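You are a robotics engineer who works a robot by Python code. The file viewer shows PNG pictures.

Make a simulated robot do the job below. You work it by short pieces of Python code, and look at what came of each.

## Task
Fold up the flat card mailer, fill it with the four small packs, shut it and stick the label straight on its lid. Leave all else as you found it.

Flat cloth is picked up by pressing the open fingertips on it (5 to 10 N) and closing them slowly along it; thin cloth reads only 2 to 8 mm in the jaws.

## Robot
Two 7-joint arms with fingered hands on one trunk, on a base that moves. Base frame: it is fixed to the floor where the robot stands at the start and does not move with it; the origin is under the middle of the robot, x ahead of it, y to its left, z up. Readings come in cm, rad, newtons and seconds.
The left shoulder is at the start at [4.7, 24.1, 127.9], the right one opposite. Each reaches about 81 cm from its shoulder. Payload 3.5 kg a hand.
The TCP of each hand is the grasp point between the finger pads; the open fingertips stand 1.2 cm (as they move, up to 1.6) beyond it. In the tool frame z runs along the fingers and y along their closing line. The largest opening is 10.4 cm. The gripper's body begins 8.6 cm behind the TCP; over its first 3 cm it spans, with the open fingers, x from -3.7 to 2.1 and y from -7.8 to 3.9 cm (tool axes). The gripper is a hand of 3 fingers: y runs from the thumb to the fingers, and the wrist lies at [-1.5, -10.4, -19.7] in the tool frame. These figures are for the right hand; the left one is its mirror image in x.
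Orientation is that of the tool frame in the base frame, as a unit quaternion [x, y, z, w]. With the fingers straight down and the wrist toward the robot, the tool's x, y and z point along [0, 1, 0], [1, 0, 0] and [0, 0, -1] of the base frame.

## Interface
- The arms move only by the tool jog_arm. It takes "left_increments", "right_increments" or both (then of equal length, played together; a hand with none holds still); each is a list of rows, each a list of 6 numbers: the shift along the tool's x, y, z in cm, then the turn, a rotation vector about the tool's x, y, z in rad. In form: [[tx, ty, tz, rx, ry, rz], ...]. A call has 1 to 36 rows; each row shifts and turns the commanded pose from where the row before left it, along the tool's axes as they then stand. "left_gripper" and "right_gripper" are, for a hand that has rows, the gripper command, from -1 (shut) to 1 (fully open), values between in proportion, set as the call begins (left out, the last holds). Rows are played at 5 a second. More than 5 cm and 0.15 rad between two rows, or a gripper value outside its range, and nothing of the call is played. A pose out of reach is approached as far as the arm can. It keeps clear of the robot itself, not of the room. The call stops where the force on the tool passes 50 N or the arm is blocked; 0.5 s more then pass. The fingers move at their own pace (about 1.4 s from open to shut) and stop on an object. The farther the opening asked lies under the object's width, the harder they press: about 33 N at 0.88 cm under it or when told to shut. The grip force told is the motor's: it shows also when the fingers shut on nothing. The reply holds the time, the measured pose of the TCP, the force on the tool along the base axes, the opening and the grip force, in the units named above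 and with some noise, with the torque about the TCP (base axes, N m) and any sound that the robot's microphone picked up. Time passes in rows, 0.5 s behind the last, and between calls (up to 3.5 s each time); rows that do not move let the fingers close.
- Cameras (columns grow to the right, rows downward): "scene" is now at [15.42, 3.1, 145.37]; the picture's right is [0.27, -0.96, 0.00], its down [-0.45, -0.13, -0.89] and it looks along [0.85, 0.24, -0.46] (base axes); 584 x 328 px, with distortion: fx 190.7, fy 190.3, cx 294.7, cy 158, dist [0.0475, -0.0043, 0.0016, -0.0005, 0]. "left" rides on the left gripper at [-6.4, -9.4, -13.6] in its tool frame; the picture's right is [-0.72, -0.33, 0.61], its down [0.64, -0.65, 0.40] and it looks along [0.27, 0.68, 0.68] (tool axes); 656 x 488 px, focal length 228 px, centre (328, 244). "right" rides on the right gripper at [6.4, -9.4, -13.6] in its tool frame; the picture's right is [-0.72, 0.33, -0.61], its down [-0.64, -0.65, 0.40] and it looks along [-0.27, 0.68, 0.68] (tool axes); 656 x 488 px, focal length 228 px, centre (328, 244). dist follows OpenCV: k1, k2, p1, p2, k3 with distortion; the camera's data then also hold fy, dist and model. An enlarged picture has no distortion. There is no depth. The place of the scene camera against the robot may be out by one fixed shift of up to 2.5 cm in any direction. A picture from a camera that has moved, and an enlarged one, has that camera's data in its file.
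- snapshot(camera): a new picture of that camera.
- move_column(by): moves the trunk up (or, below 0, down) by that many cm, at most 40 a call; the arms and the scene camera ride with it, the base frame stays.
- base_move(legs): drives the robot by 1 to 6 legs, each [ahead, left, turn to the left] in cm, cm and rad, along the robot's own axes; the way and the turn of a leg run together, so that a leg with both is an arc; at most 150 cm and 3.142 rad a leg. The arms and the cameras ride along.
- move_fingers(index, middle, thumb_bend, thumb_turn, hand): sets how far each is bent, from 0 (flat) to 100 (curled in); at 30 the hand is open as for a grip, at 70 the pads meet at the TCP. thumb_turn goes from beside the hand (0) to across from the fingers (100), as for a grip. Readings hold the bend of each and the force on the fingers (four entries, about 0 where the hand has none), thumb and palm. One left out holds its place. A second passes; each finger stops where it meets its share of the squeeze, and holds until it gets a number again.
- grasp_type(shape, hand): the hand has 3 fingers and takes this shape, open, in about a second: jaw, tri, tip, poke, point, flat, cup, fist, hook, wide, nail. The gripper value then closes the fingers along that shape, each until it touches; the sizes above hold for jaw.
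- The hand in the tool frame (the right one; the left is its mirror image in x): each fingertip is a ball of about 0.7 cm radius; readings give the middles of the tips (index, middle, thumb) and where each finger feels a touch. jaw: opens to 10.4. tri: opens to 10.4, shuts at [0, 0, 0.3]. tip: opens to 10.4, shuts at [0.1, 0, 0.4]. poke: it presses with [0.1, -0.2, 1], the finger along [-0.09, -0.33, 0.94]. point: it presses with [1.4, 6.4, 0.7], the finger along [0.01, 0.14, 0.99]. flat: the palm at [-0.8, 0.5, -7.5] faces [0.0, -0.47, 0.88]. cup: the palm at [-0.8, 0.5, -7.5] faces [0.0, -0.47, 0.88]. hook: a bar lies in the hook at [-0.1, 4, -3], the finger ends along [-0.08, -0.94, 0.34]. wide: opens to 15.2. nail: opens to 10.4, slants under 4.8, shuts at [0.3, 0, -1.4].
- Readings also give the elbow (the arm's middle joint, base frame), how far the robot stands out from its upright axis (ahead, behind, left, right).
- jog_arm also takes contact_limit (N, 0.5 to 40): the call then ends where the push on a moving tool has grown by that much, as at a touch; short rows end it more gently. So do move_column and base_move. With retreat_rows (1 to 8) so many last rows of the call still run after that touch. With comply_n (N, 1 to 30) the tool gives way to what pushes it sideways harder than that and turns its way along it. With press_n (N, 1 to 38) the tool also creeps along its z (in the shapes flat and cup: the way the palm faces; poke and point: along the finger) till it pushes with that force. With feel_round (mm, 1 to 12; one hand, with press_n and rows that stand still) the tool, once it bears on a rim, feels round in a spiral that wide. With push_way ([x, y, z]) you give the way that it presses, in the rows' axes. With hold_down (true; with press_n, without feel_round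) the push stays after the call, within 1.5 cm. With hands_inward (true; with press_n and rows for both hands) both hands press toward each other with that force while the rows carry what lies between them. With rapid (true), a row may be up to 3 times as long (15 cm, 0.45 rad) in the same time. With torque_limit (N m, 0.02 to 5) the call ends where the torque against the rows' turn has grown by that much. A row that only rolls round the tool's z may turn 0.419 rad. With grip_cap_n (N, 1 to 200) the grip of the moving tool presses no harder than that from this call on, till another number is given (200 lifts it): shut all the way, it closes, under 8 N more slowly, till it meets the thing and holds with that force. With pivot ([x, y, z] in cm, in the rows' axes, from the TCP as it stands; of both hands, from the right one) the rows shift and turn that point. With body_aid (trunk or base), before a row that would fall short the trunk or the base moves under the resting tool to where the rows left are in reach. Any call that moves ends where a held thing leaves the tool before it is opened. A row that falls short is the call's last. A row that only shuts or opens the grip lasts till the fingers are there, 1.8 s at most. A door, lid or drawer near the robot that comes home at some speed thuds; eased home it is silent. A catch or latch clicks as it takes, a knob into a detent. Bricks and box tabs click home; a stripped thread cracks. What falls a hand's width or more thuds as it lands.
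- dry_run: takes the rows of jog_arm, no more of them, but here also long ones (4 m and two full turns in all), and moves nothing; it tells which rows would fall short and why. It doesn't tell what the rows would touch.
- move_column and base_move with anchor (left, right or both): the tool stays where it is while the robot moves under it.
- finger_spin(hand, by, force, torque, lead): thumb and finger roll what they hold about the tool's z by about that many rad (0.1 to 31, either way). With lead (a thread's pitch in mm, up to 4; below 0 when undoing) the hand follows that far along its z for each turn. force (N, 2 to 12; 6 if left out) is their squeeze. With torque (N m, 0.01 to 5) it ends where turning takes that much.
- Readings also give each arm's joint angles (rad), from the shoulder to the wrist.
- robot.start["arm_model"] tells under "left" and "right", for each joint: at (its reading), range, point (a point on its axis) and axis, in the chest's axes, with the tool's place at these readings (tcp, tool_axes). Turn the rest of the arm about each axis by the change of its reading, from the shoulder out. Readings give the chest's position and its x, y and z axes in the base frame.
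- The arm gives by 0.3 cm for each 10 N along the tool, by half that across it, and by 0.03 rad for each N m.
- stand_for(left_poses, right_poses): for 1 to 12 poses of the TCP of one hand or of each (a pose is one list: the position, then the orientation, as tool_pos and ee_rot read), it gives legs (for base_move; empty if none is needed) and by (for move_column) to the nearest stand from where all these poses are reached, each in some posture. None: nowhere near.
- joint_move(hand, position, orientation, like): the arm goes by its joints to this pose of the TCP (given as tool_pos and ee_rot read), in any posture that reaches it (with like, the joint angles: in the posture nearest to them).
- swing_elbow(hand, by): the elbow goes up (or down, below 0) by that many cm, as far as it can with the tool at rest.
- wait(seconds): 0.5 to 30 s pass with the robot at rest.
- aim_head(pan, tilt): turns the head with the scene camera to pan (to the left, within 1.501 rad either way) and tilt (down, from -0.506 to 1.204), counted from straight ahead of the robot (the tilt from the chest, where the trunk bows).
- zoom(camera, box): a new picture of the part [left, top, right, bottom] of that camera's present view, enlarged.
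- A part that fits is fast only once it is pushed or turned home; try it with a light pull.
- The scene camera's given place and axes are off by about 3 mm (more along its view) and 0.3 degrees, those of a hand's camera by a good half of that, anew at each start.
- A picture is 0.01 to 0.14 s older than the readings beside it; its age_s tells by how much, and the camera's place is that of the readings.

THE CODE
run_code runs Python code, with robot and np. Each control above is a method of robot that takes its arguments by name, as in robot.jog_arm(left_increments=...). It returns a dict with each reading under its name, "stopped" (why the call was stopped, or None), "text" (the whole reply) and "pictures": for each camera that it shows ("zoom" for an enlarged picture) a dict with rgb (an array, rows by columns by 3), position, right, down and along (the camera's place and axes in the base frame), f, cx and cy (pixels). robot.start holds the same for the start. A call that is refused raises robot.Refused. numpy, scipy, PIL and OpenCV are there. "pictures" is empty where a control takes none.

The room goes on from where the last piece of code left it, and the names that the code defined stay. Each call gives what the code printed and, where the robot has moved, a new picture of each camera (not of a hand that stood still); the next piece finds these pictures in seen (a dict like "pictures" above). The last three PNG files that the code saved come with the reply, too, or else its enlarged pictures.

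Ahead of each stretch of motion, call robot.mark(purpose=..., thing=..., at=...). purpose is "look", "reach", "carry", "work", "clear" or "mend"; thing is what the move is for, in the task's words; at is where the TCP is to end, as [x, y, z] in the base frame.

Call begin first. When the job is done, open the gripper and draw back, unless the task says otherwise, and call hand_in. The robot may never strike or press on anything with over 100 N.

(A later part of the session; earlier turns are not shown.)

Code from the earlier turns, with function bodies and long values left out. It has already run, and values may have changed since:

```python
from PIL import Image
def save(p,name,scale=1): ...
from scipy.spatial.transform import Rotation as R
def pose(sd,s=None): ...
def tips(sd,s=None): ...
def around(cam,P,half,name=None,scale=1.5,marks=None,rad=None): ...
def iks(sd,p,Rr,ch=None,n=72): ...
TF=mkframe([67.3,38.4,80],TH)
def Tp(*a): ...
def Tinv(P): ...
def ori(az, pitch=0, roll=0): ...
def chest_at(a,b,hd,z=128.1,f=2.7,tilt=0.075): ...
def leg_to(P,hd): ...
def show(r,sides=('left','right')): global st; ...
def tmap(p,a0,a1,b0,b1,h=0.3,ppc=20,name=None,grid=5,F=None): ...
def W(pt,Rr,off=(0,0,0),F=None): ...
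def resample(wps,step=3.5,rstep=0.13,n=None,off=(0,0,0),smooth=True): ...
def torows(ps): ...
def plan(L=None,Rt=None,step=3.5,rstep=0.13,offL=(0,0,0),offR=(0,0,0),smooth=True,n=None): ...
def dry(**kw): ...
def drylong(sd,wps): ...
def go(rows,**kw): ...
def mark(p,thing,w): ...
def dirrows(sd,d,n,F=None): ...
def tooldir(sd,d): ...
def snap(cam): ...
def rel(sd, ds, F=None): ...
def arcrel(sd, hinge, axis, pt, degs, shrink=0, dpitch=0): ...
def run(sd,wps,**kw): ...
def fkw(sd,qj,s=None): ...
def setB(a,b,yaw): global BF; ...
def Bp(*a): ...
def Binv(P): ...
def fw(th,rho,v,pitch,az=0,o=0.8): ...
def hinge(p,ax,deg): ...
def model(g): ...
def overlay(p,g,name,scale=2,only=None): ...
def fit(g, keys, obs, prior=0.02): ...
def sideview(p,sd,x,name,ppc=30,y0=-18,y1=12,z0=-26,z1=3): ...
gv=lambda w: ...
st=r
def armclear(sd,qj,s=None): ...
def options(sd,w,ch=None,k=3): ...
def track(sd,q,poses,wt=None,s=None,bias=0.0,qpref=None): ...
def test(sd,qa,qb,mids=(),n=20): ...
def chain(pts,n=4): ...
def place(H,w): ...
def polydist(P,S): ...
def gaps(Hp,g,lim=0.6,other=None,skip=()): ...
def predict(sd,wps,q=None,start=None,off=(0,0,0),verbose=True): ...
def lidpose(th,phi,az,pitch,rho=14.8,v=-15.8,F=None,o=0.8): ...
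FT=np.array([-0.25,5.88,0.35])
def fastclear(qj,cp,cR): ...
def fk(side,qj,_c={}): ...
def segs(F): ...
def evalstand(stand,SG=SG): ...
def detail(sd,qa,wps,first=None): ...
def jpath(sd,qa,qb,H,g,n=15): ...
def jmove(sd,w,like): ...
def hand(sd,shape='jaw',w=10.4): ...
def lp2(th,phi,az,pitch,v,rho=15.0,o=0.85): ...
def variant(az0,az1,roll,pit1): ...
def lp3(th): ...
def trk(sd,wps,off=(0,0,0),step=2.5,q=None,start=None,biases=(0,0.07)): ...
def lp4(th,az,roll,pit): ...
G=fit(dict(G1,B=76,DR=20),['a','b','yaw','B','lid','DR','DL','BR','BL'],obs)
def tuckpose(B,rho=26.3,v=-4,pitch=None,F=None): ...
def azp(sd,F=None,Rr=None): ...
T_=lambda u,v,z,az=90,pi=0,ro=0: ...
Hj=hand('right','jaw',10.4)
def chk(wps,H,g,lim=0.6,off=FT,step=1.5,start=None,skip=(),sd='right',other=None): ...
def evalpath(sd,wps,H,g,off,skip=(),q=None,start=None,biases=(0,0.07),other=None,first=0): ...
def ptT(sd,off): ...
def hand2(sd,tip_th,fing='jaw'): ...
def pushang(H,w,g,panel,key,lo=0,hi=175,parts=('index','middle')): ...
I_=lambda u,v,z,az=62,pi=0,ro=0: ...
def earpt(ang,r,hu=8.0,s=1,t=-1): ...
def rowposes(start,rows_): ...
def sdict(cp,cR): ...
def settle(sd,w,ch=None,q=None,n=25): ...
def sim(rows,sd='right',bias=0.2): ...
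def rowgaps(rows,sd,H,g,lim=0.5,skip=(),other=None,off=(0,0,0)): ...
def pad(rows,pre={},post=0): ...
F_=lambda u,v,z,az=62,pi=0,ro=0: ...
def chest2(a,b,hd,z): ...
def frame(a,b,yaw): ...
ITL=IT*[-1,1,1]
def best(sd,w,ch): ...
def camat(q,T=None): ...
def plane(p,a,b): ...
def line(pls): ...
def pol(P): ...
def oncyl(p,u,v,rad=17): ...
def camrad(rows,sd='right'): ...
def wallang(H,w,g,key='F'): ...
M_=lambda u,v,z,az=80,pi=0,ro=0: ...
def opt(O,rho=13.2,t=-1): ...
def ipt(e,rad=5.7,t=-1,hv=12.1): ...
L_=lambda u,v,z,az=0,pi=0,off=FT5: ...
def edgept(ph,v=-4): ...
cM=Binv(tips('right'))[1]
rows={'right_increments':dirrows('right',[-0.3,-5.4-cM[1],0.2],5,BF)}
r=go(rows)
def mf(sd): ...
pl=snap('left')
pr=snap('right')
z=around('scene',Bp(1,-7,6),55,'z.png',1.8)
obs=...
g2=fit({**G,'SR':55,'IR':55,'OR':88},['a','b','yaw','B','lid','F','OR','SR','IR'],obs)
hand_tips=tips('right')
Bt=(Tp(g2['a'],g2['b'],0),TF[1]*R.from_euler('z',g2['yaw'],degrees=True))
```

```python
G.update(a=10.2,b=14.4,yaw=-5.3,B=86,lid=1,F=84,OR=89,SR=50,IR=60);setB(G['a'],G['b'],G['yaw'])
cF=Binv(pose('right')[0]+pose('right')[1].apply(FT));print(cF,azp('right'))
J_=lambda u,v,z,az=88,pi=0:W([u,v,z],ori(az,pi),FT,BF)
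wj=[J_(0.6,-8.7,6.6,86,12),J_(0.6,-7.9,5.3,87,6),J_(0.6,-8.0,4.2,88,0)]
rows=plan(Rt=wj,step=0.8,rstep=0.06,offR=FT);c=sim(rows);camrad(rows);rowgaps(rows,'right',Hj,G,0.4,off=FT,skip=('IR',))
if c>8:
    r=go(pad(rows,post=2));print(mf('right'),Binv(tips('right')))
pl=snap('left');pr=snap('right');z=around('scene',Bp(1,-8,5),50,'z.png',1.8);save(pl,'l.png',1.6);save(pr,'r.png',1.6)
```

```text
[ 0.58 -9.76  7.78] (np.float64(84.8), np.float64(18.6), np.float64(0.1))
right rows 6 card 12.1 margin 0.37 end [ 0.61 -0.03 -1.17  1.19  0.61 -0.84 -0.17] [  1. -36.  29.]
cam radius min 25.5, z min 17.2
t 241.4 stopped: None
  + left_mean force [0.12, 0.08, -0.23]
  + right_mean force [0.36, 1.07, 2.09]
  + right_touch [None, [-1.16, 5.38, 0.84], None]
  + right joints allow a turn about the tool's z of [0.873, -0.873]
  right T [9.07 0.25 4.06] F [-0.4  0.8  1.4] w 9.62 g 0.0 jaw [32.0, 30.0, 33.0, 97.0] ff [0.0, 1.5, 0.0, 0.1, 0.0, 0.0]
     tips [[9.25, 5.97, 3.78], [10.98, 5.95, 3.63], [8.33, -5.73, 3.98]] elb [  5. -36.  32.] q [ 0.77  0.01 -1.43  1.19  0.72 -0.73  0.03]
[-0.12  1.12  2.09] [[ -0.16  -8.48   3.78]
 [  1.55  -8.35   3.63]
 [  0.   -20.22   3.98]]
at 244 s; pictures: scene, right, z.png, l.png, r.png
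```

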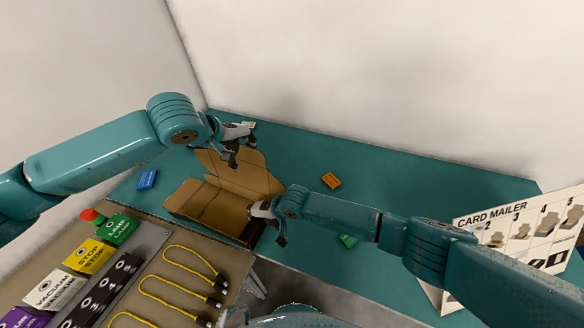

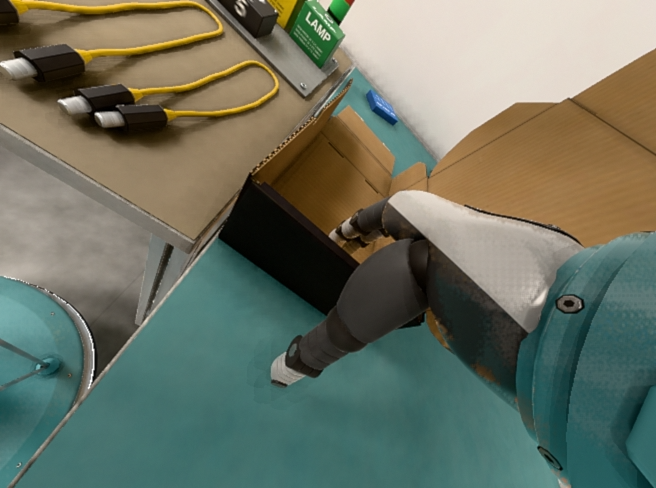

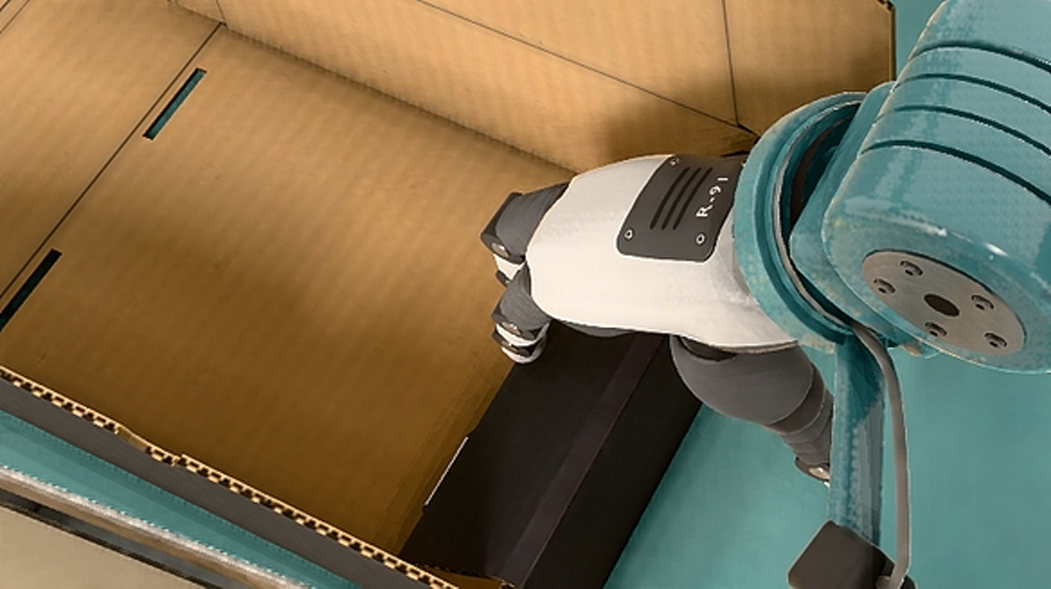

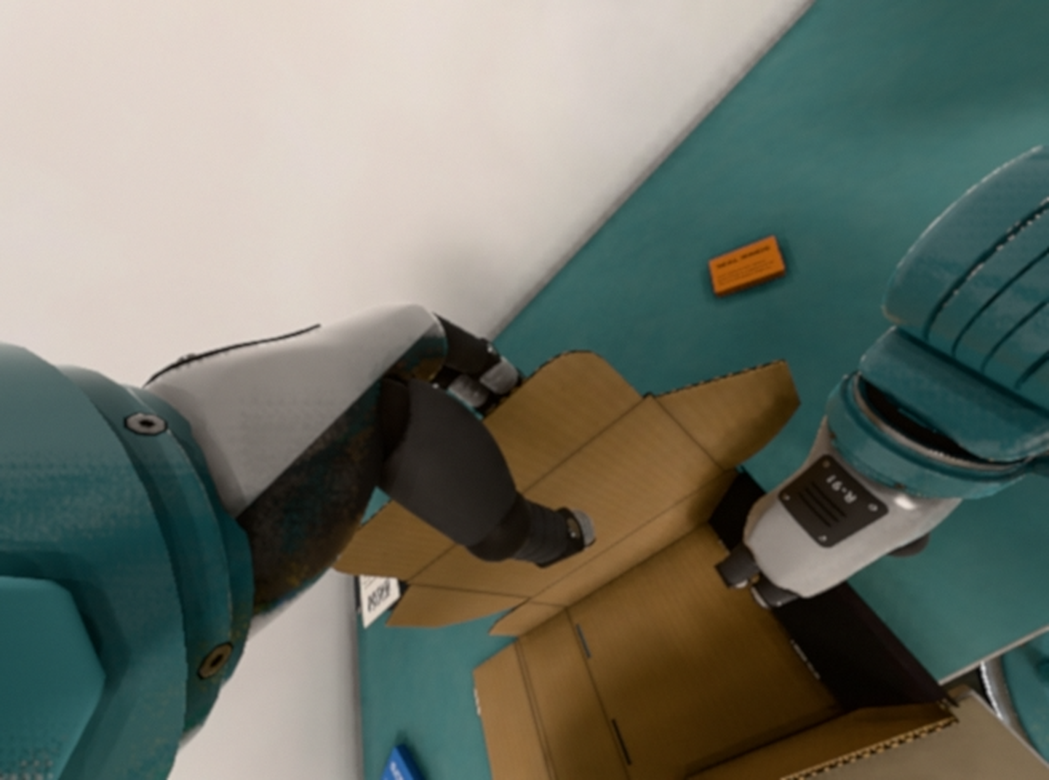

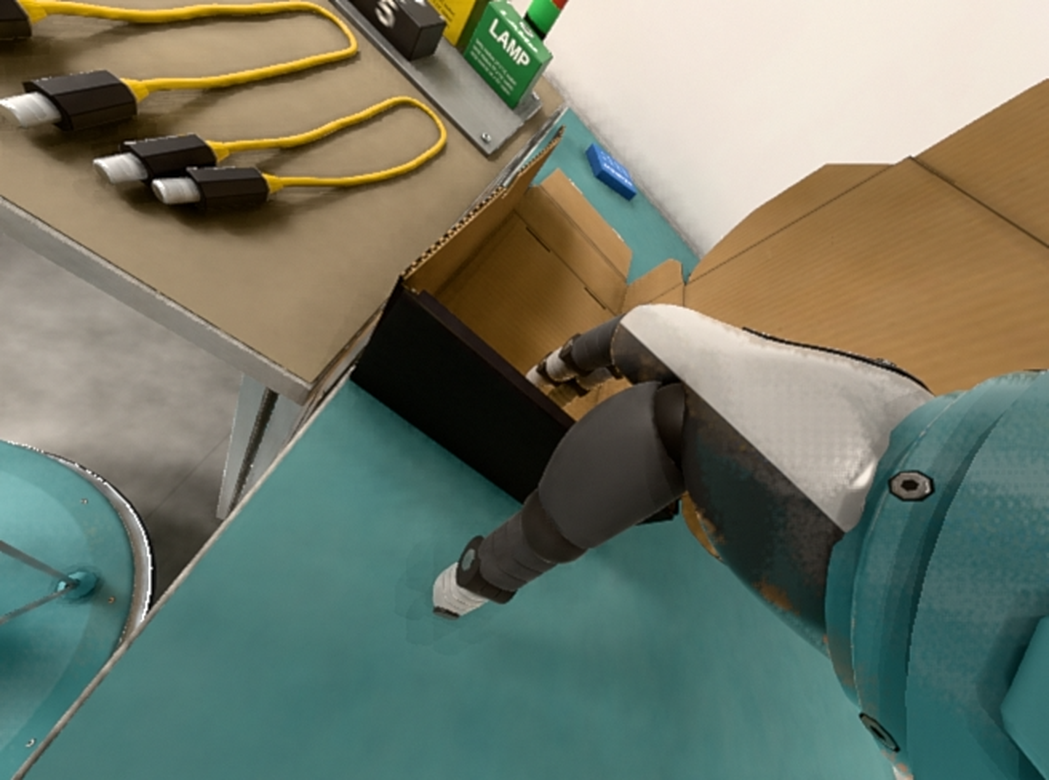

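```python
obs=[(z,1.8,'base',2,222,24),(z,1.8,'lid',0,737,124),(pl,1.6,'IR',2,709,521),(pl,1.6,'base',2,568,607),(pl,1.6,'lid',1,650,395),(pl,1.6,'lid',2,405,581),(pl,1.6,'IL',2,474,671),(pl,1.6,'OR',1,956,706),(pl,1.6,'F',1,952,718),(pr,1.6,'OR',0,349,378),(pr,1.6,'F',1,402,278),(pr,1.6,'lid',2,913,156),(pr,1.6,'IL',1,557,168),(pr,1.6,'base',3,517,211),(pr,1.6,'IR',0,423,289)]
g2=fit({**G,'SR':70,'IR':75,'OR':88},['a','b','yaw','B','lid','F','OR','SR','IR'],obs)
overlay(z,g2,'o.png',1.8);overlay(pr,g2,'r.png',1.6)
```

```text
{'a': 9.98, 'b': 13.19, 'yaw': -5.71, 'B': 85.37, 'lid': 1.6, 'F': 86.97, 'OR': 88.22, 'SR': 75.1, 'IR': 67.47} err [0.19 0.55 0.07 0.59 0.37 0.5  0.44 0.24 0.19 0.16 0.18 0.31 0.42 0.37 0.12]
at 244 s; pictures: o.png, r.png
```

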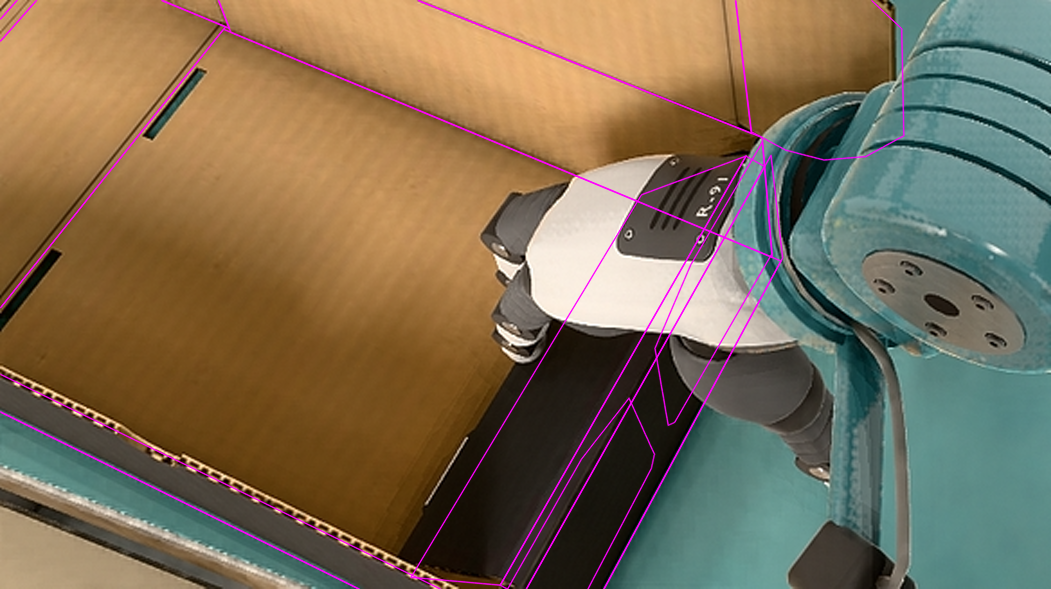

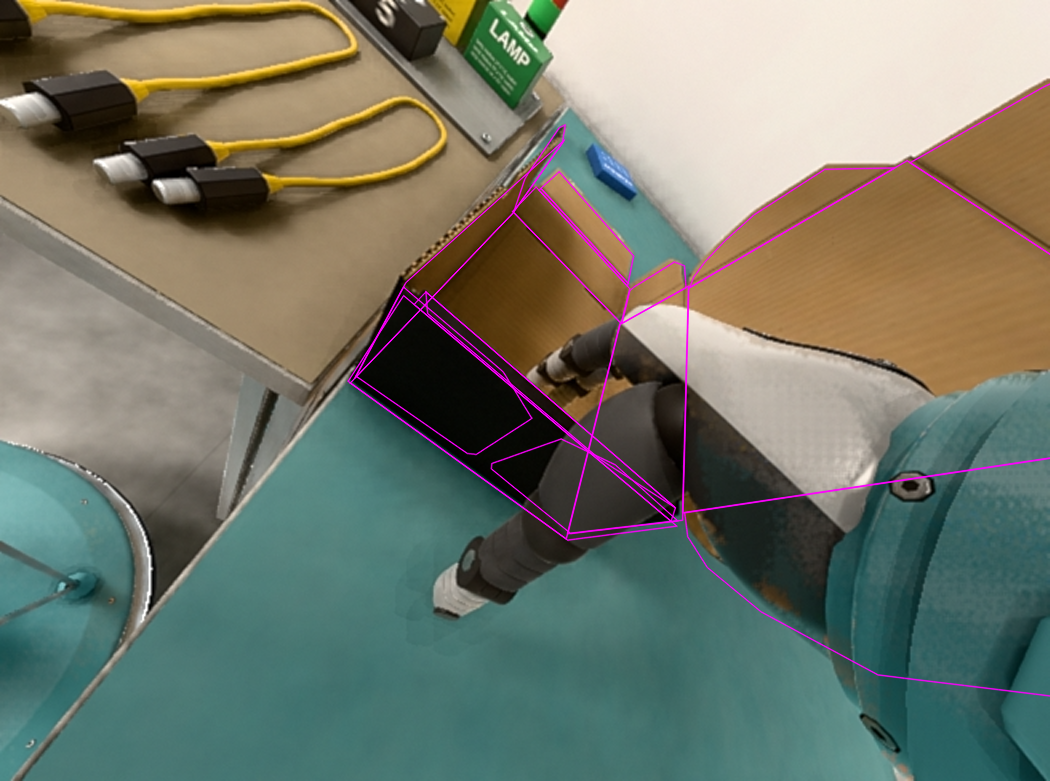

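```python
G.update(a=10.05,b=13.35,yaw=-5.6,B=86,lid=1,F=85,OR=89,SR=72,IR=72);setB(G['a'],G['b'],G['yaw'])
c=Binv(pose('right')[0]);print(c,azp('right'))
wj=[W([0.4,-12.2,3.5],ori(89,0),F=BF),W([0.4,-11.85,2.9],ori(90,0),F=BF),W([0.4,-11.85,2.4],ori(90,0),F=BF)]
rows=plan(Rt=wj,n=11);c=sim(rows)
r=go(pad(rows,post=5),right_gripper=-1,grip_cap_n=20);print(r['text'][-300:]);print(mf('right'),Binv(tips('right')))
pl=snap('left');pr=snap('right');z=around('scene',Bp(1,-8,5),50,'z.png',1.8);save(pl,'l.png',1.6);save(pr,'r.png',1.6)
```

```text
[  0.31 -13.14   4.06] (np.float64(88.3), np.float64(-0.6), np.float64(-0.0))
right rows 11 card 13.6 margin 0.25 end [ 0.52 -0.15 -0.97  1.03  0.57 -0.83 -0.43] [ -2. -34.  29.]
t 250.3 stopped: None
  + left_mean force [0.21, 0.06, 0.0]
  + right_mean force [-0.11, -0.05, -0.17]
  + right_touch [[0.61, 1.93, 0.26], [-1.1, 2.03, 0.31], [0.05, 0.98, 0.03]]
  + right joints allow a turn about the tool's z of [0.698, -0.524]
  right T [9.29 1.51 2.4 ] F [ 0.2 -0.2  0.7] w 1.92 g 20.0 jaw [58.0, 56.0, 76.0, 100.0] ff [8.1, 0.3, 0.0, 0.0, 8.2, 0.0]
     tips [[8.92, 3.86, 2.04], [10.56, 4.1, 2.07], [9.27, 1.94, 2.48]] elb [  4. -34.  32.] q [ 0.81 -0.05 -1.51  1.04  0.83 -0.63 -0.04]
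 [0.698, -0.524]
trunk travel left (down, up): [-43.4, 32.0]
robot x, y, heading: [37.14, 26.13, -0.081]
stands out: [53.6, 24.0, 52.4, 29.6]
chest position: [38.73, 25.9, 133.95]
chest axes: [[0.9954, -0.0837, -0.0456], [0.0838, 0.9965, 0.0], [0.0455, -0.0038, 0.999]]
head pan, tilt: [0.051, 0.848]
[-0.08 -0.09 -0.17] [[ -0.2   -9.55   2.04]
 [  1.41  -9.16   2.07]
 [  0.34 -11.43   2.48]]
at 250 s; pictures: scene, right, z.png, l.png, r.png
```

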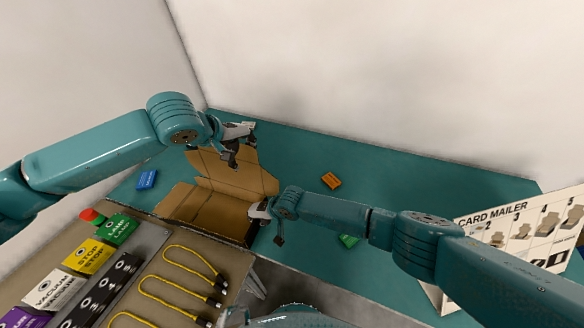

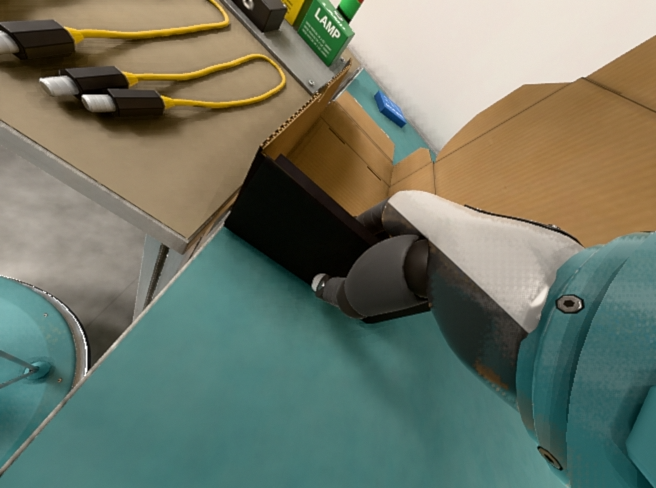

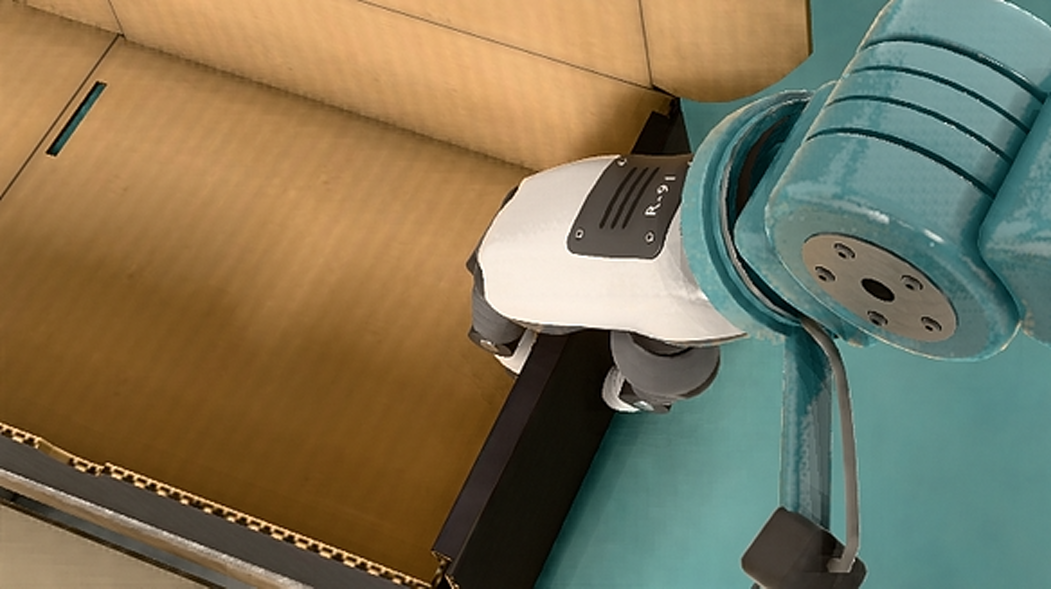

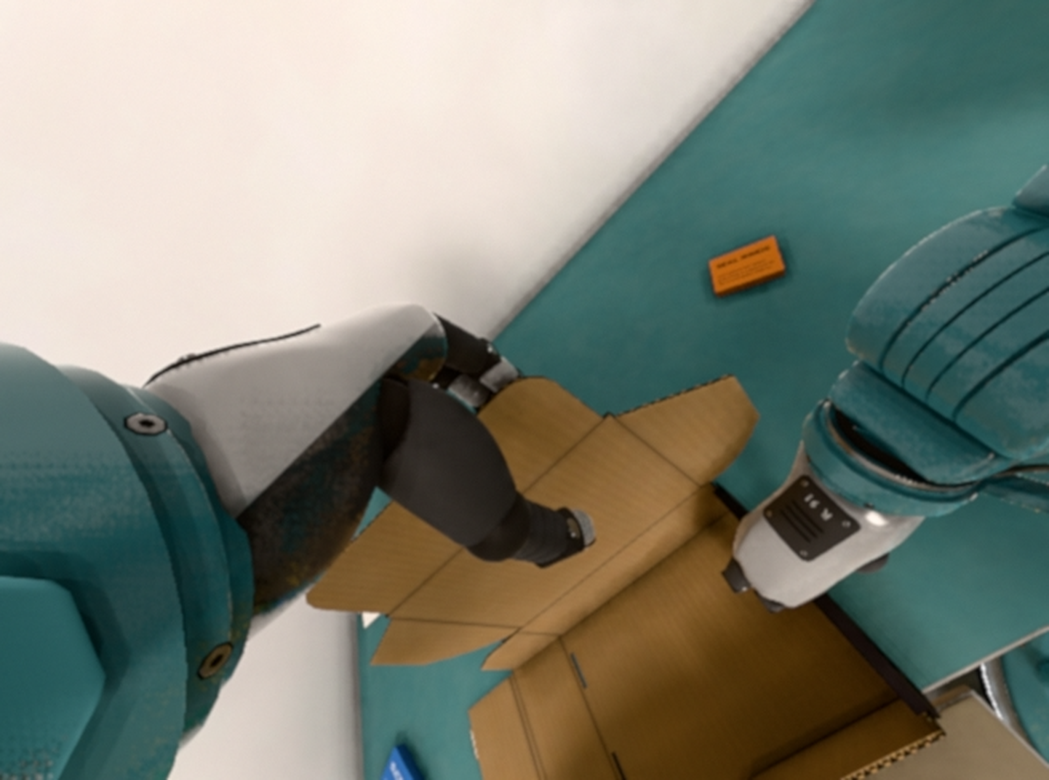

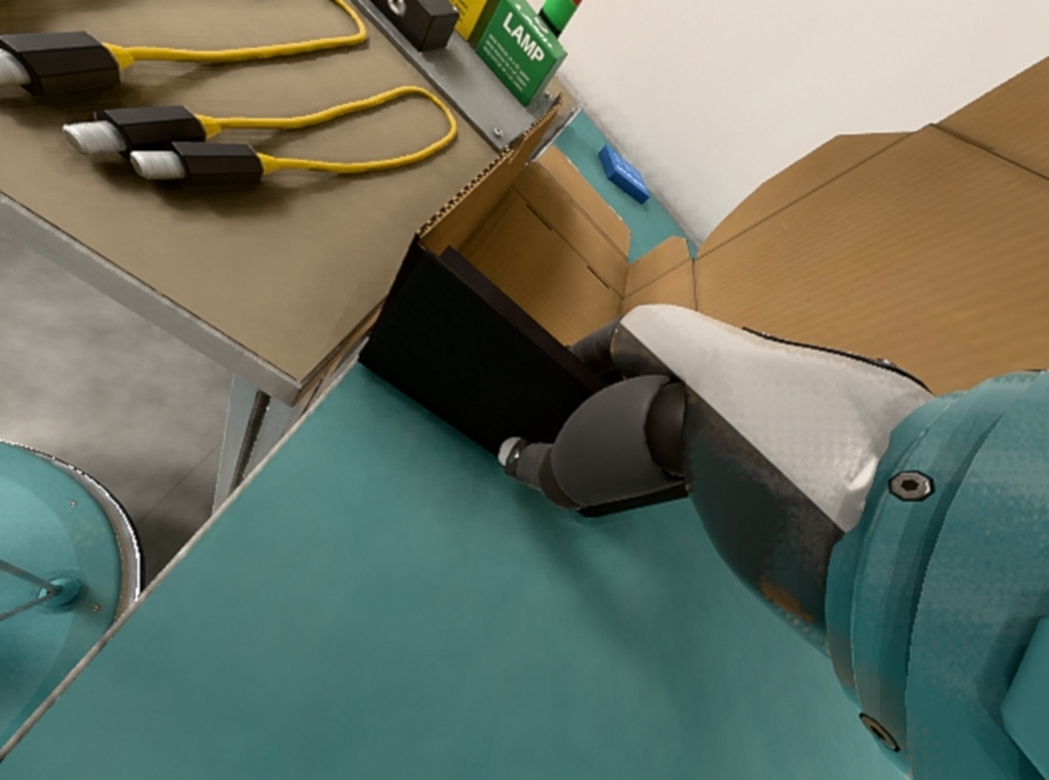

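```python
print([l for l in r['text'].split('\n') if 'sound' in l.lower() or 'click' in l.lower() or 'heard' in l.lower()])
z1=around('scene',Bp(-6,-10,4),22,'z.png',1.8)
z2=around('left',Bp(-2,-10,3),110,'z2.png',1.6)
z3=around('right',Bp(-6,-10,6),70,None);im=np.asarray(z3['rgb']).astype(float);Image.fromarray((255*(im/255)**0.45).astype('uint8')).resize((1050,781)).save('z3.png')
```

```text
[]
at 250 s; pictures: z.png, z2.png, z3.png
```

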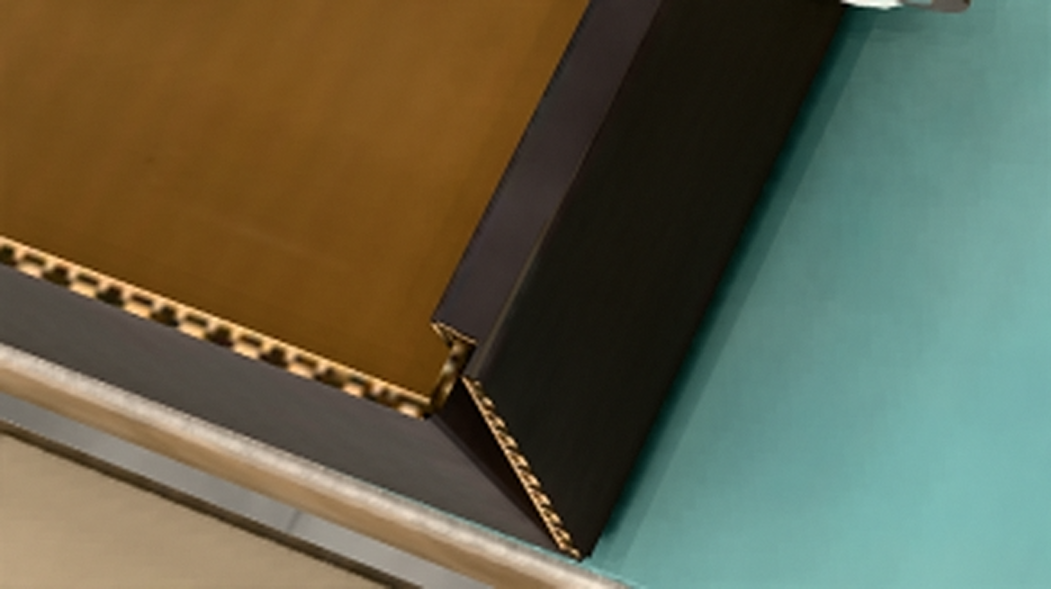

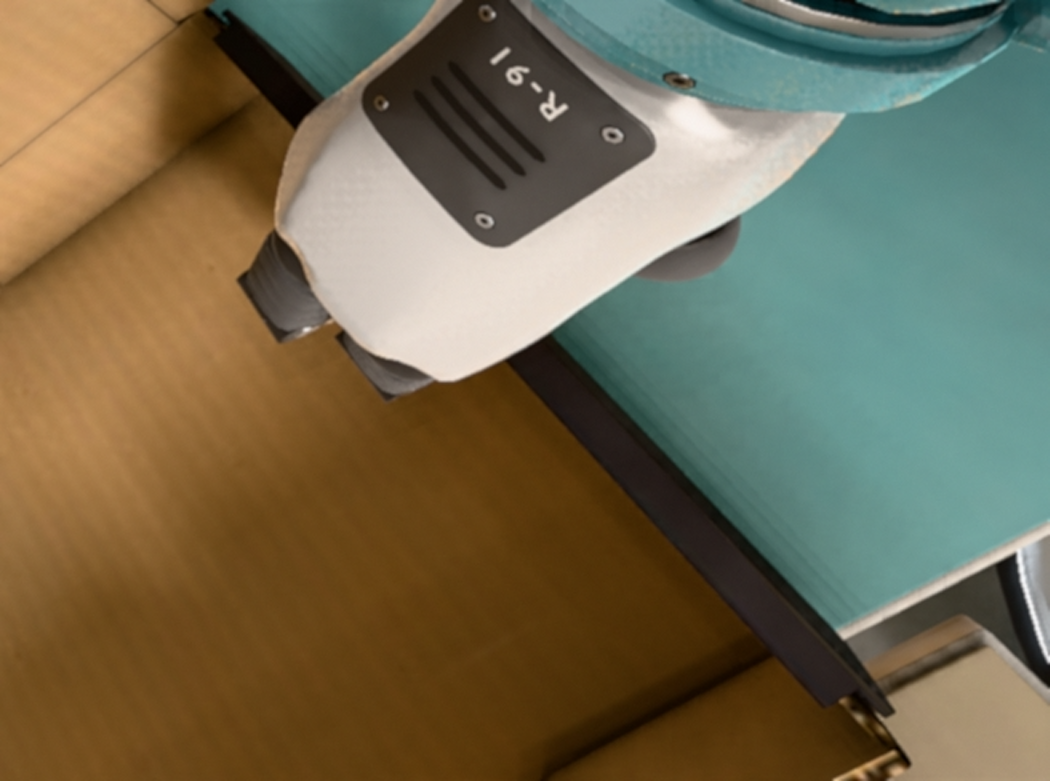

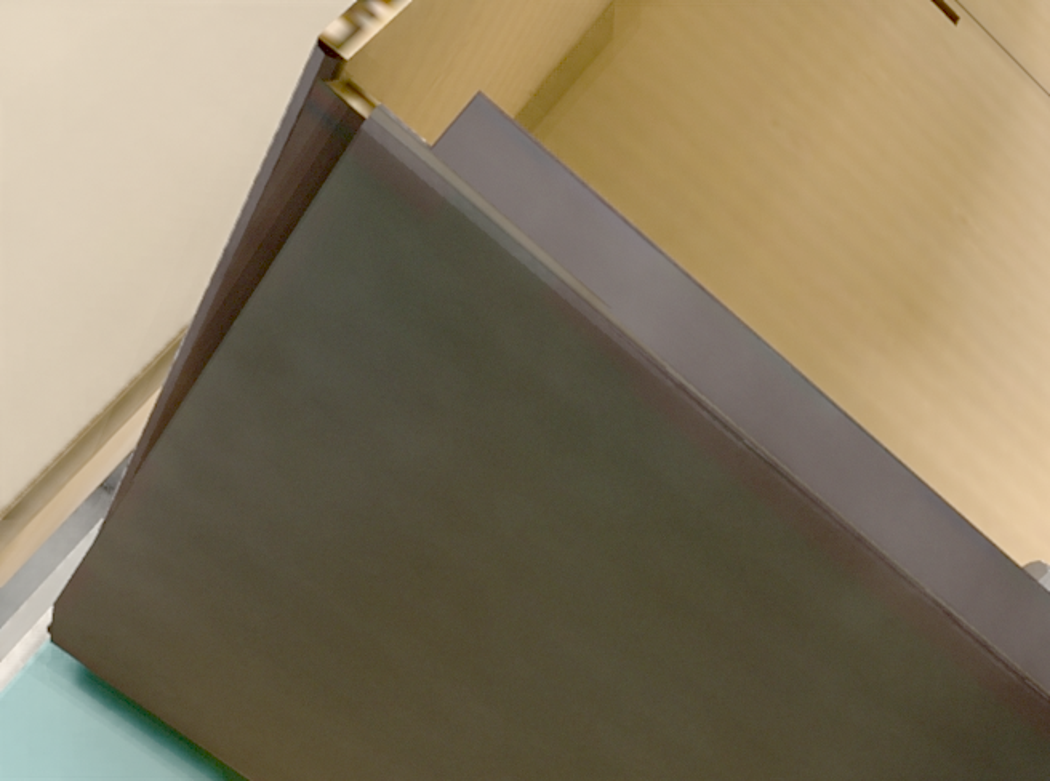

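```python
obs=[(z,1.8,'base',2,122,36),(z,1.8,'lid',0,651,88),(pl,1.6,'base',2,559,636),(pl,1.6,'lid',1,607,414),(pl,1.6,'lid',2,386,617),(pl,1.6,'IL',2,469,712),(pl,1.6,'OR',1,938,717),(pl,1.6,'F',1,944,734),(pr,1.6,'OR',0,358,360),(pr,1.6,'F',1,416,235),(pr,1.6,'lid',2,933,124),(pr,1.6,'IL',1,552,146),(pr,1.6,'IR',0,451,246),(z1,1.8,'OR',0,588,556),(z1,1.8,'OR',1,470,378),(z1,1.8,'IR',0,434,322),(z1,1.8,'F',1,428,412)]
g2=fit({**G,'SR':70,'IR':110,'OR':88},['a','b','yaw','B','lid','F','OR','SR'],obs)
G.update(g2);setB(G['a'],G['b'],G['yaw'])
p_,R_=pose('right');PR=np.array([0,1.55,0.25]);c=Binv(p_+R_.apply(PR));az0,pi0,ro0=azp('right');print(c,az0,pi0,ro0)
w=W(c+[0.3,0,-0.3],ori(az0,pi0,-15),PR,BF);print(Binv(w[0]+w[1].apply([0,0,-10])))
rows=plan(Rt=[w],step=1,rstep=0.07,offR=PR);cc=sim(rows);camrad(rows)
if cc>8:
    r=go(rows)
    r=go({'right_increments':[[0]*6]*8},press_n=22,push_way=tooldir('right',[0,0,-1]))
    print(mf('right'),Binv(tips('right')),Binv(pose('right')[0]))
z1=around('scene',Bp(-3,-11,4),30,'z.png',1.8);pl=snap('left');pr=snap('right')
```

```text
{'a': 9.15, 'b': 14.94, 'yaw': -0.92, 'B': 84.95, 'lid': -0.59, 'F': 84.75, 'OR': 90.58, 'SR': 50.51} err [0.13 0.58 0.51 0.42 0.43 0.58 0.35 0.25 0.26 0.34 0.43 0.13 0.25 0.19 0.11 0.15 0.17]
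[  0.49 -11.88   2.14] 85.1 -0.4 0.0
[ -1.98 -13.13  11.75]
right rows 4 card 14.8 margin 0.30 end [ 0.53 -0.1  -1.2   1.14  0.21 -0.77 -0.09] [ -2. -35.  28.]
cam radius min 26.6, z min 14.3
t 251.5 stopped: None
  + right_touch [[0.6, 1.86, 0.27], [-1.11, 2.06, 0.31], [0.09, 0.87, 0.11]]
  + right joints allow a turn about the tool's z of [0.524, -0.873]
  right T [9.54 1.59 2.2 ] F [-2.2 -0.5  3.4] w 1.58 g 20.2 jaw [59.0, 57.0, 70.0, 100.0] ff [10.1, 1.6, 0.1, 0.0, 12.3, 0.0]
     tips [[9.23, 3.83, 1.7], [10.83, 4.13, 2.28], [9.57, 1.97, 2.06]] elb [  3. -35.  31.] q [ 0.74 -0.06 -1.55  1.15  0.3  -0.71  0.26]
t 253.3 stopped: None
  + left_mean force [0.17, 0.0, -0.1]
  + right_mean force [-3.18, -3.36, 16.6]
  + right_touch [[0.6, 1.71, 0.33], [-1.1, 1.91, 0.14], [-0.2, 0.88, 0.11]]
  + right joints allow a turn about the tool's z of [0.349, -0.873]
  + heard click, click
  right T [9.48 1.79 1.54] F [-2.8 -5.8 19.6] w 1.45 g 20.3 jaw [60.0, 58.0, 70.0, 100.0] ff [12.7, 2.3, 0.0, 0.0, 20.2, 0.0]
     tips [[9.21, 3.9, 1.19], [10.7, 4.07, 1.64], [9.82, 2.13, 1.52]] elb [  3. -35.  31.] q [ 0.73 -0.07 -1.54  1.11  0.28 -0.68  0.26]
[-1.8  -4.26 16.6 ] [[  0.24 -11.04   1.19]
 [  1.73 -10.84   1.64]
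 [  0.88 -12.8    1.52]] [  0.54 -13.14   1.54]
at 253 s; pictures: scene, right, z.png
```

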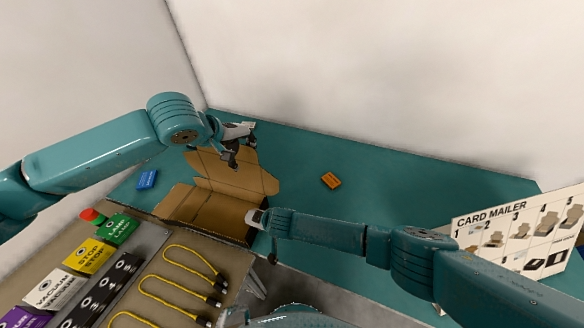

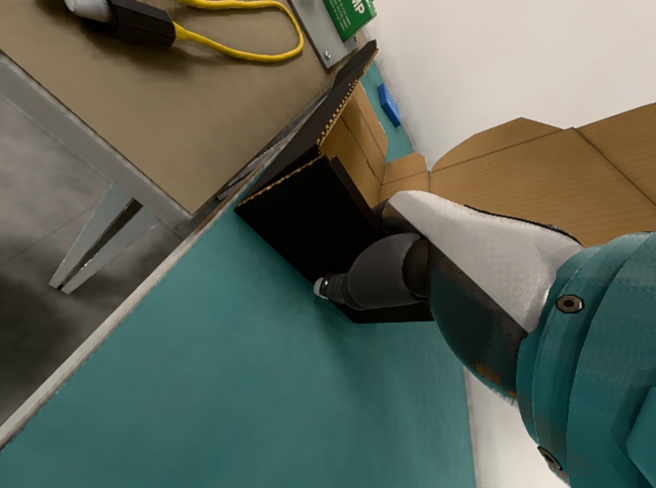

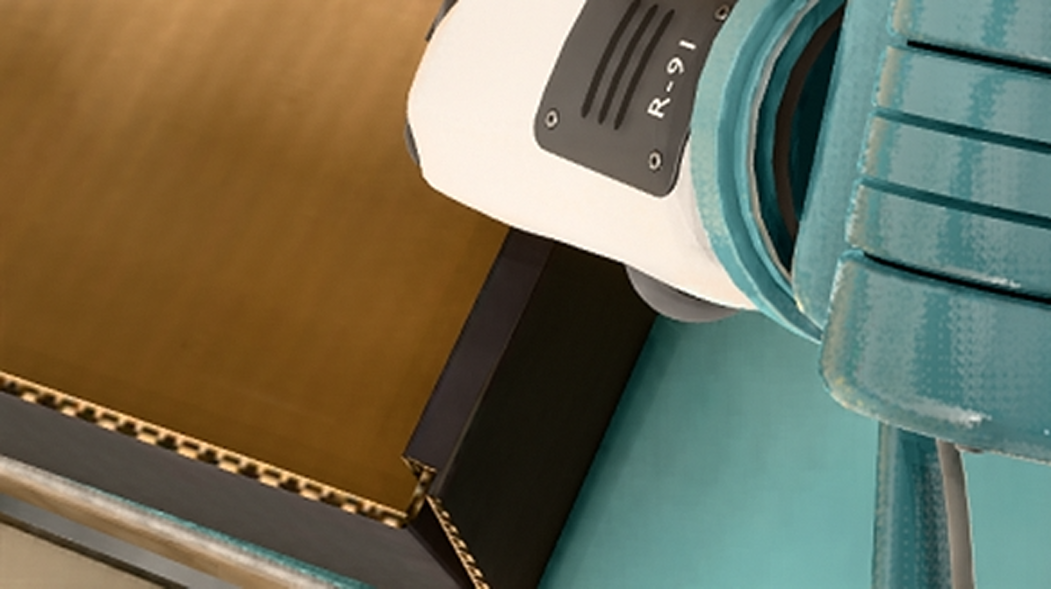

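```python
G.update(OR=90,SR=90,IR=90,FR=90,BR=90,B=85,F=84.5,lid=0)
F2=frame(11,-7,2)
def settle2(sd,w,q=None):
    q,c,m,err,E=settle(sd,w,q=q);d=iks(sd,*w,n=4)[1];return 'd%.0f c%s m%.2f e%.1f'%(d,c,m,err),q.round(2),E
print(azp('right'),azp('right',TF))
print('Rpinch',settle2('right',W([0.5,-13.1,1.6],ori(85,0,-15),F=F2)))
print('Rpitch',settle2('right',W([0.5,-13.1,1.6],ori(85,10,-15),F=F2)))
print('Rpress',settle2('right',W([0,-11,1.4],ori(80,0,0),F=F2)))
for nm,w in (('earB45',W([10.5,18,2.2],ori(-45,0),ITL,F2)),('earB55',W([10.5,18,2.2],ori(-55,0),ITL,F2)),('earBend',W([6,8.5,3],ori(-65,0),ITL,F2)),('earF',W([-12.5,19,3],ori(-88,0),ITL,F2)),('earFend',W([-6,8.5,3],ori(-105,0),ITL,F2)),
  ('scoop35',W([-4,30,1.3],ori(-35,8),ITL,F2)),('scoop45',W([-4,30,1.3],ori(-45,8),ITL,F2)),('scoop45in',W([-2,25,1.3],ori(-45,8),ITL,F2)),('scoop55in',W([-2,25,1.3],ori(-55,8),ITL,F2)),('raise',W([0,20,10],ori(-60,8),ITL,F2)),('roll',W([0,7,10],ori(-80,8),ITL,F2)),('pinch',W([0,11.85,2],ori(-88,0),F=F2))):
    print(nm,settle2('left',w),Tinv(w[0]+w[1].apply([1.5,-10.4,-19.7])).round(0),Tinv(w[0]+w[1].apply([-6.9,-10.2,-14.4])).round(0))
im=tmap(snap('scene'),-25,30,15,70,h=0.3,ppc=15,name='m.png')
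```

```text
(np.float64(84.6), np.float64(0.8), np.float64(-15.4)) (np.float64(83.7), np.float64(0.8), np.float64(-15.4))
Rpinch ('d42 c9.7 m0.79 e0.0', array([ 0.38,  0.58, -1.13,  1.72,  0.47, -0.68, -0.29]), array([ -2., -55.,  29.]))
Rpitch ('d43 c7.7 m0.83 e0.0', array([ 0.48,  0.68, -1.31,  1.68,  0.53, -0.35, -0.22]), array([  0., -58.,  31.]))
Rpress ('d45 c8.7 m0.89 e0.0', array([ 0.42,  0.49, -1.06,  1.59,  0.8 , -0.77, -0.37]), array([ -0., -53.,  28.]))
earB45 ('d55 c99 m0.79 e0.0', array([ 0.47,  0.39, -0.19,  0.88,  1.11, -1.08, -1.37]), array([-16.,  16.,  29.])) [ 8. 27. 19.] [ 2. 21. 14.]
earB55 ('d58 c99 m0.44 e0.0', array([ 0.71,  0.27,  0.08,  0.48,  0.87, -1.21, -1.75]), array([-10.,  15.,  33.])) [11. 29. 19.] [ 4. 24. 14.]
earBend ('d53 c99 m0.78 e0.0', array([ 0.46,  0.38, -0.39,  1.04,  1.16, -1.19, -1.44]), array([-16.,  16.,  29.])) [10. 21. 20.] [ 3. 17. 15.]
earF ('d52 c99 m0.54 e0.0', array([ 0.22,  0.68, -0.27,  1.15,  1.36, -1.47, -1.96]), array([-25.,  22.,  31.])) [-1. 32. 20.] [-9. 31. 15.]
earFend ('d54 c99 m0.44 e0.0', array([ 0.54,  0.36, -0.45,  0.94,  1.12, -1.57, -2.01]), array([-14.,  15.,  30.])) [12. 20. 20.] [ 4. 22. 15.]
scoop35 ('d54 c99 m0.81 e0.0', array([ 0.08,  0.5 ,  0.31,  0.96,  1.35, -1.19, -1.72]), array([-27.,  18.,  28.])) [-11.  37.  16.] [-15.  30.  10.]
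scoop45 ('d57 c99 m0.62 e0.0', array([ 0.31,  0.51,  0.37,  0.65,  1.19, -1.35, -1.97]), array([-22.,  20.,  30.])) [-9. 40. 16.] [-14.  33.  10.]
scoop45in ('d54 c99 m0.77 e0.0', array([ 0.17,  0.48,  0.17,  0.93,  1.32, -1.23, -1.76]), array([-25.,  18.,  28.])) [-6. 35. 16.] [-11.  28.  10.]
scoop55in ('d57 c99 m0.57 e0.0', array([ 0.42,  0.45,  0.26,  0.61,  1.12, -1.39, -2.01]), array([-19.,  19.,  30.])) [-3. 37. 16.] [-9. 31. 10.]
raise ('d51 c99 m0.65 e0.0', array([ 0.26,  0.62, -0.09,  1.21,  1.43, -1.36, -1.56]), array([-24.,  21.,  30.])) [ 1. 33. 24.] [-6. 28. 19.]
roll ('d51 c99 m0.60 e0.0', array([ 0.42,  0.5 , -0.4 ,  1.24,  1.38, -1.41, -1.56]), array([-18.,  18.,  30.])) [ 9. 22. 24.] [ 1. 20. 19.]
pinch ('d52 c99 m0.65 e0.0', array([ 0.48,  0.38, -0.56,  1.16,  1.21, -1.35, -1.58]), array([-16.,  15.,  29.])) [11. 15. 22.] [ 3. 15. 16.]
at 253 s; pictures: m.png
```

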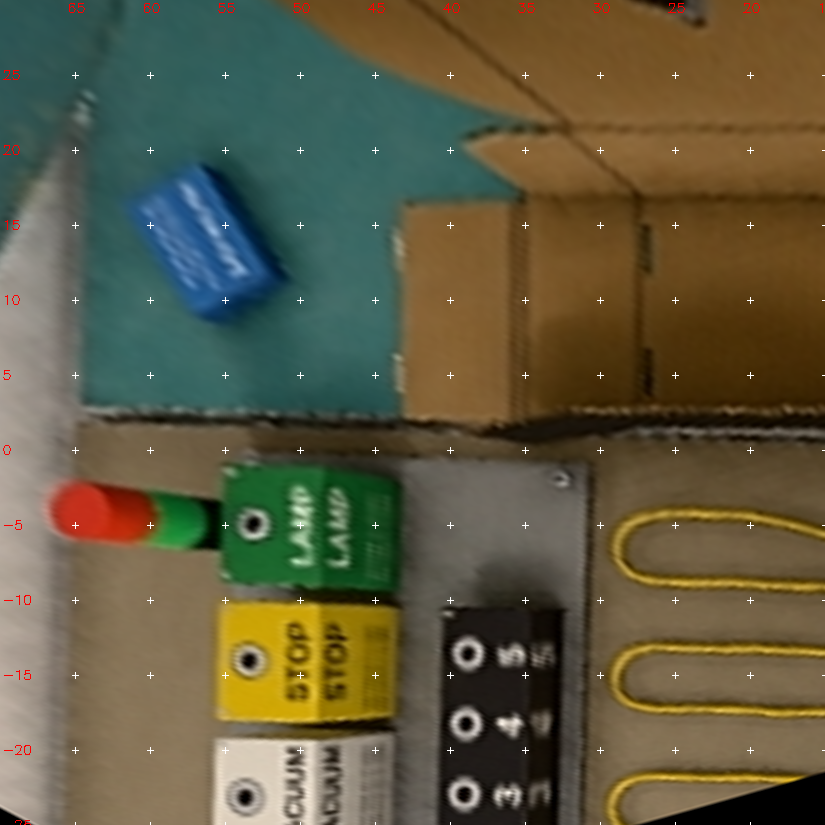

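```python
F2=frame(10.2,-6,1.5)
pR,RR=pose('right');relp=Binv(pR);relR=BF[1].inv()*RR
def onF(F,dz=0): return (F[0]+F[1].apply(relp+[0,0,dz]),F[1]*relR)
wr=[onF(BF,0.62),onF(frame(9.5,10,-0.5),0.62),onF(F2,0.62)]
rr=plan(Rt=wr[1:],step=1.8);rr['right_increments']=torows([pose('right'),wr[0]])+[[0]*6]*2+torows(resample(wr,1.8,0.1))
wl=[W([16.3,7.6,32],ori(-5,0)),W([12,14,32],ori(-18,0)),W([10.5,21,22],ori(-35,0))]
rl=plan(L=wl,step=2.2)
rows=pad({**rr,**rl});c=sim(rows);sim(rows,'left');camrad(rows);dry(**rows)
mark('carry','mailer',wr[-1])
if c>8: r=go(rows)
pl=snap('left');pr=snap('right');z=around('scene',Tp(12,0,4),85,None)
g={**G,'a':10.2,'b':-6,'yaw':1.5}
overlay(z,g,'o.png',1.8);overlay(pl,g,'l.png',1.6);overlay(pr,g,'r.png',1.6)
```

```text
right rows 15 card 10.0 margin 0.30 end [ 0.33  0.55 -1.09  1.76  0.41 -0.71 -0.27] [ -3. -55.  28.]
left rows 15 card 99.0 margin 0.39 end [ 0.47  1.07 -0.47  1.76  1.44 -1.08 -0.54] [-25.  29.  41.]
cam radius min 23.6, z min 14.1
DRY: every row is in reach
left fingertips at the last pose, as now bent (base frame): [[85.9, 51.5, 101.5], [87.3, 52.5, 101.5], [82.3, 57.7, 101.5]]
right fingertips at the last pose, as now bent (base frame): [[71.7, 18.5, 81.2], [73.2, 18.2, 81.7], [71.8, 16.6, 81.6]]
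t 256.8 stopped: None
  + right_touch [[0.6, 1.77, 0.26], [-1.09, 2.1, 0.34], [-0.14, 0.96, 0.03]]
  + left joints allow a turn about the tool's z of [2.618, -3.142]
  + right joints allow a turn about the tool's z of [1.745, -0.524]
  right T [ 11.26 -19.19   1.84] F [-0.3  0.8  2.7] w 1.16 g 19.9 jaw [59.0, 56.0, 70.0, 100.0] ff [11.4, 3.8, 0.0, 0.0, 14.3, 0.1]
     tips [[10.97, -16.99, 1.35], [12.43, -16.62, 1.76], [11.55, -18.7, 1.76]] elb [  5. -55.  33.] q [ 0.68  0.62 -1.57  1.74  0.27 -0.6   0.22]
  left T [10.58 21.08 21.91] F [0.  0.  0.2] w 5.63 g 0.0 jaw [48.0, 49.0, 50.0, 100.0] ff [0.0, 0.0, 0.1, 0.1, 0.0, 0.1]
     tips [[13.17, 18.59, 21.55], [14.09, 19.94, 21.58], [7.65, 23.2, 21.63]] elb [-25.  31.  45.] q [ 0.72  1.21 -0.86  1.76  1.58 -0.9  -0.53]
at 257 s; pictures: scene, right, left, o.png, l.png, r.png
```

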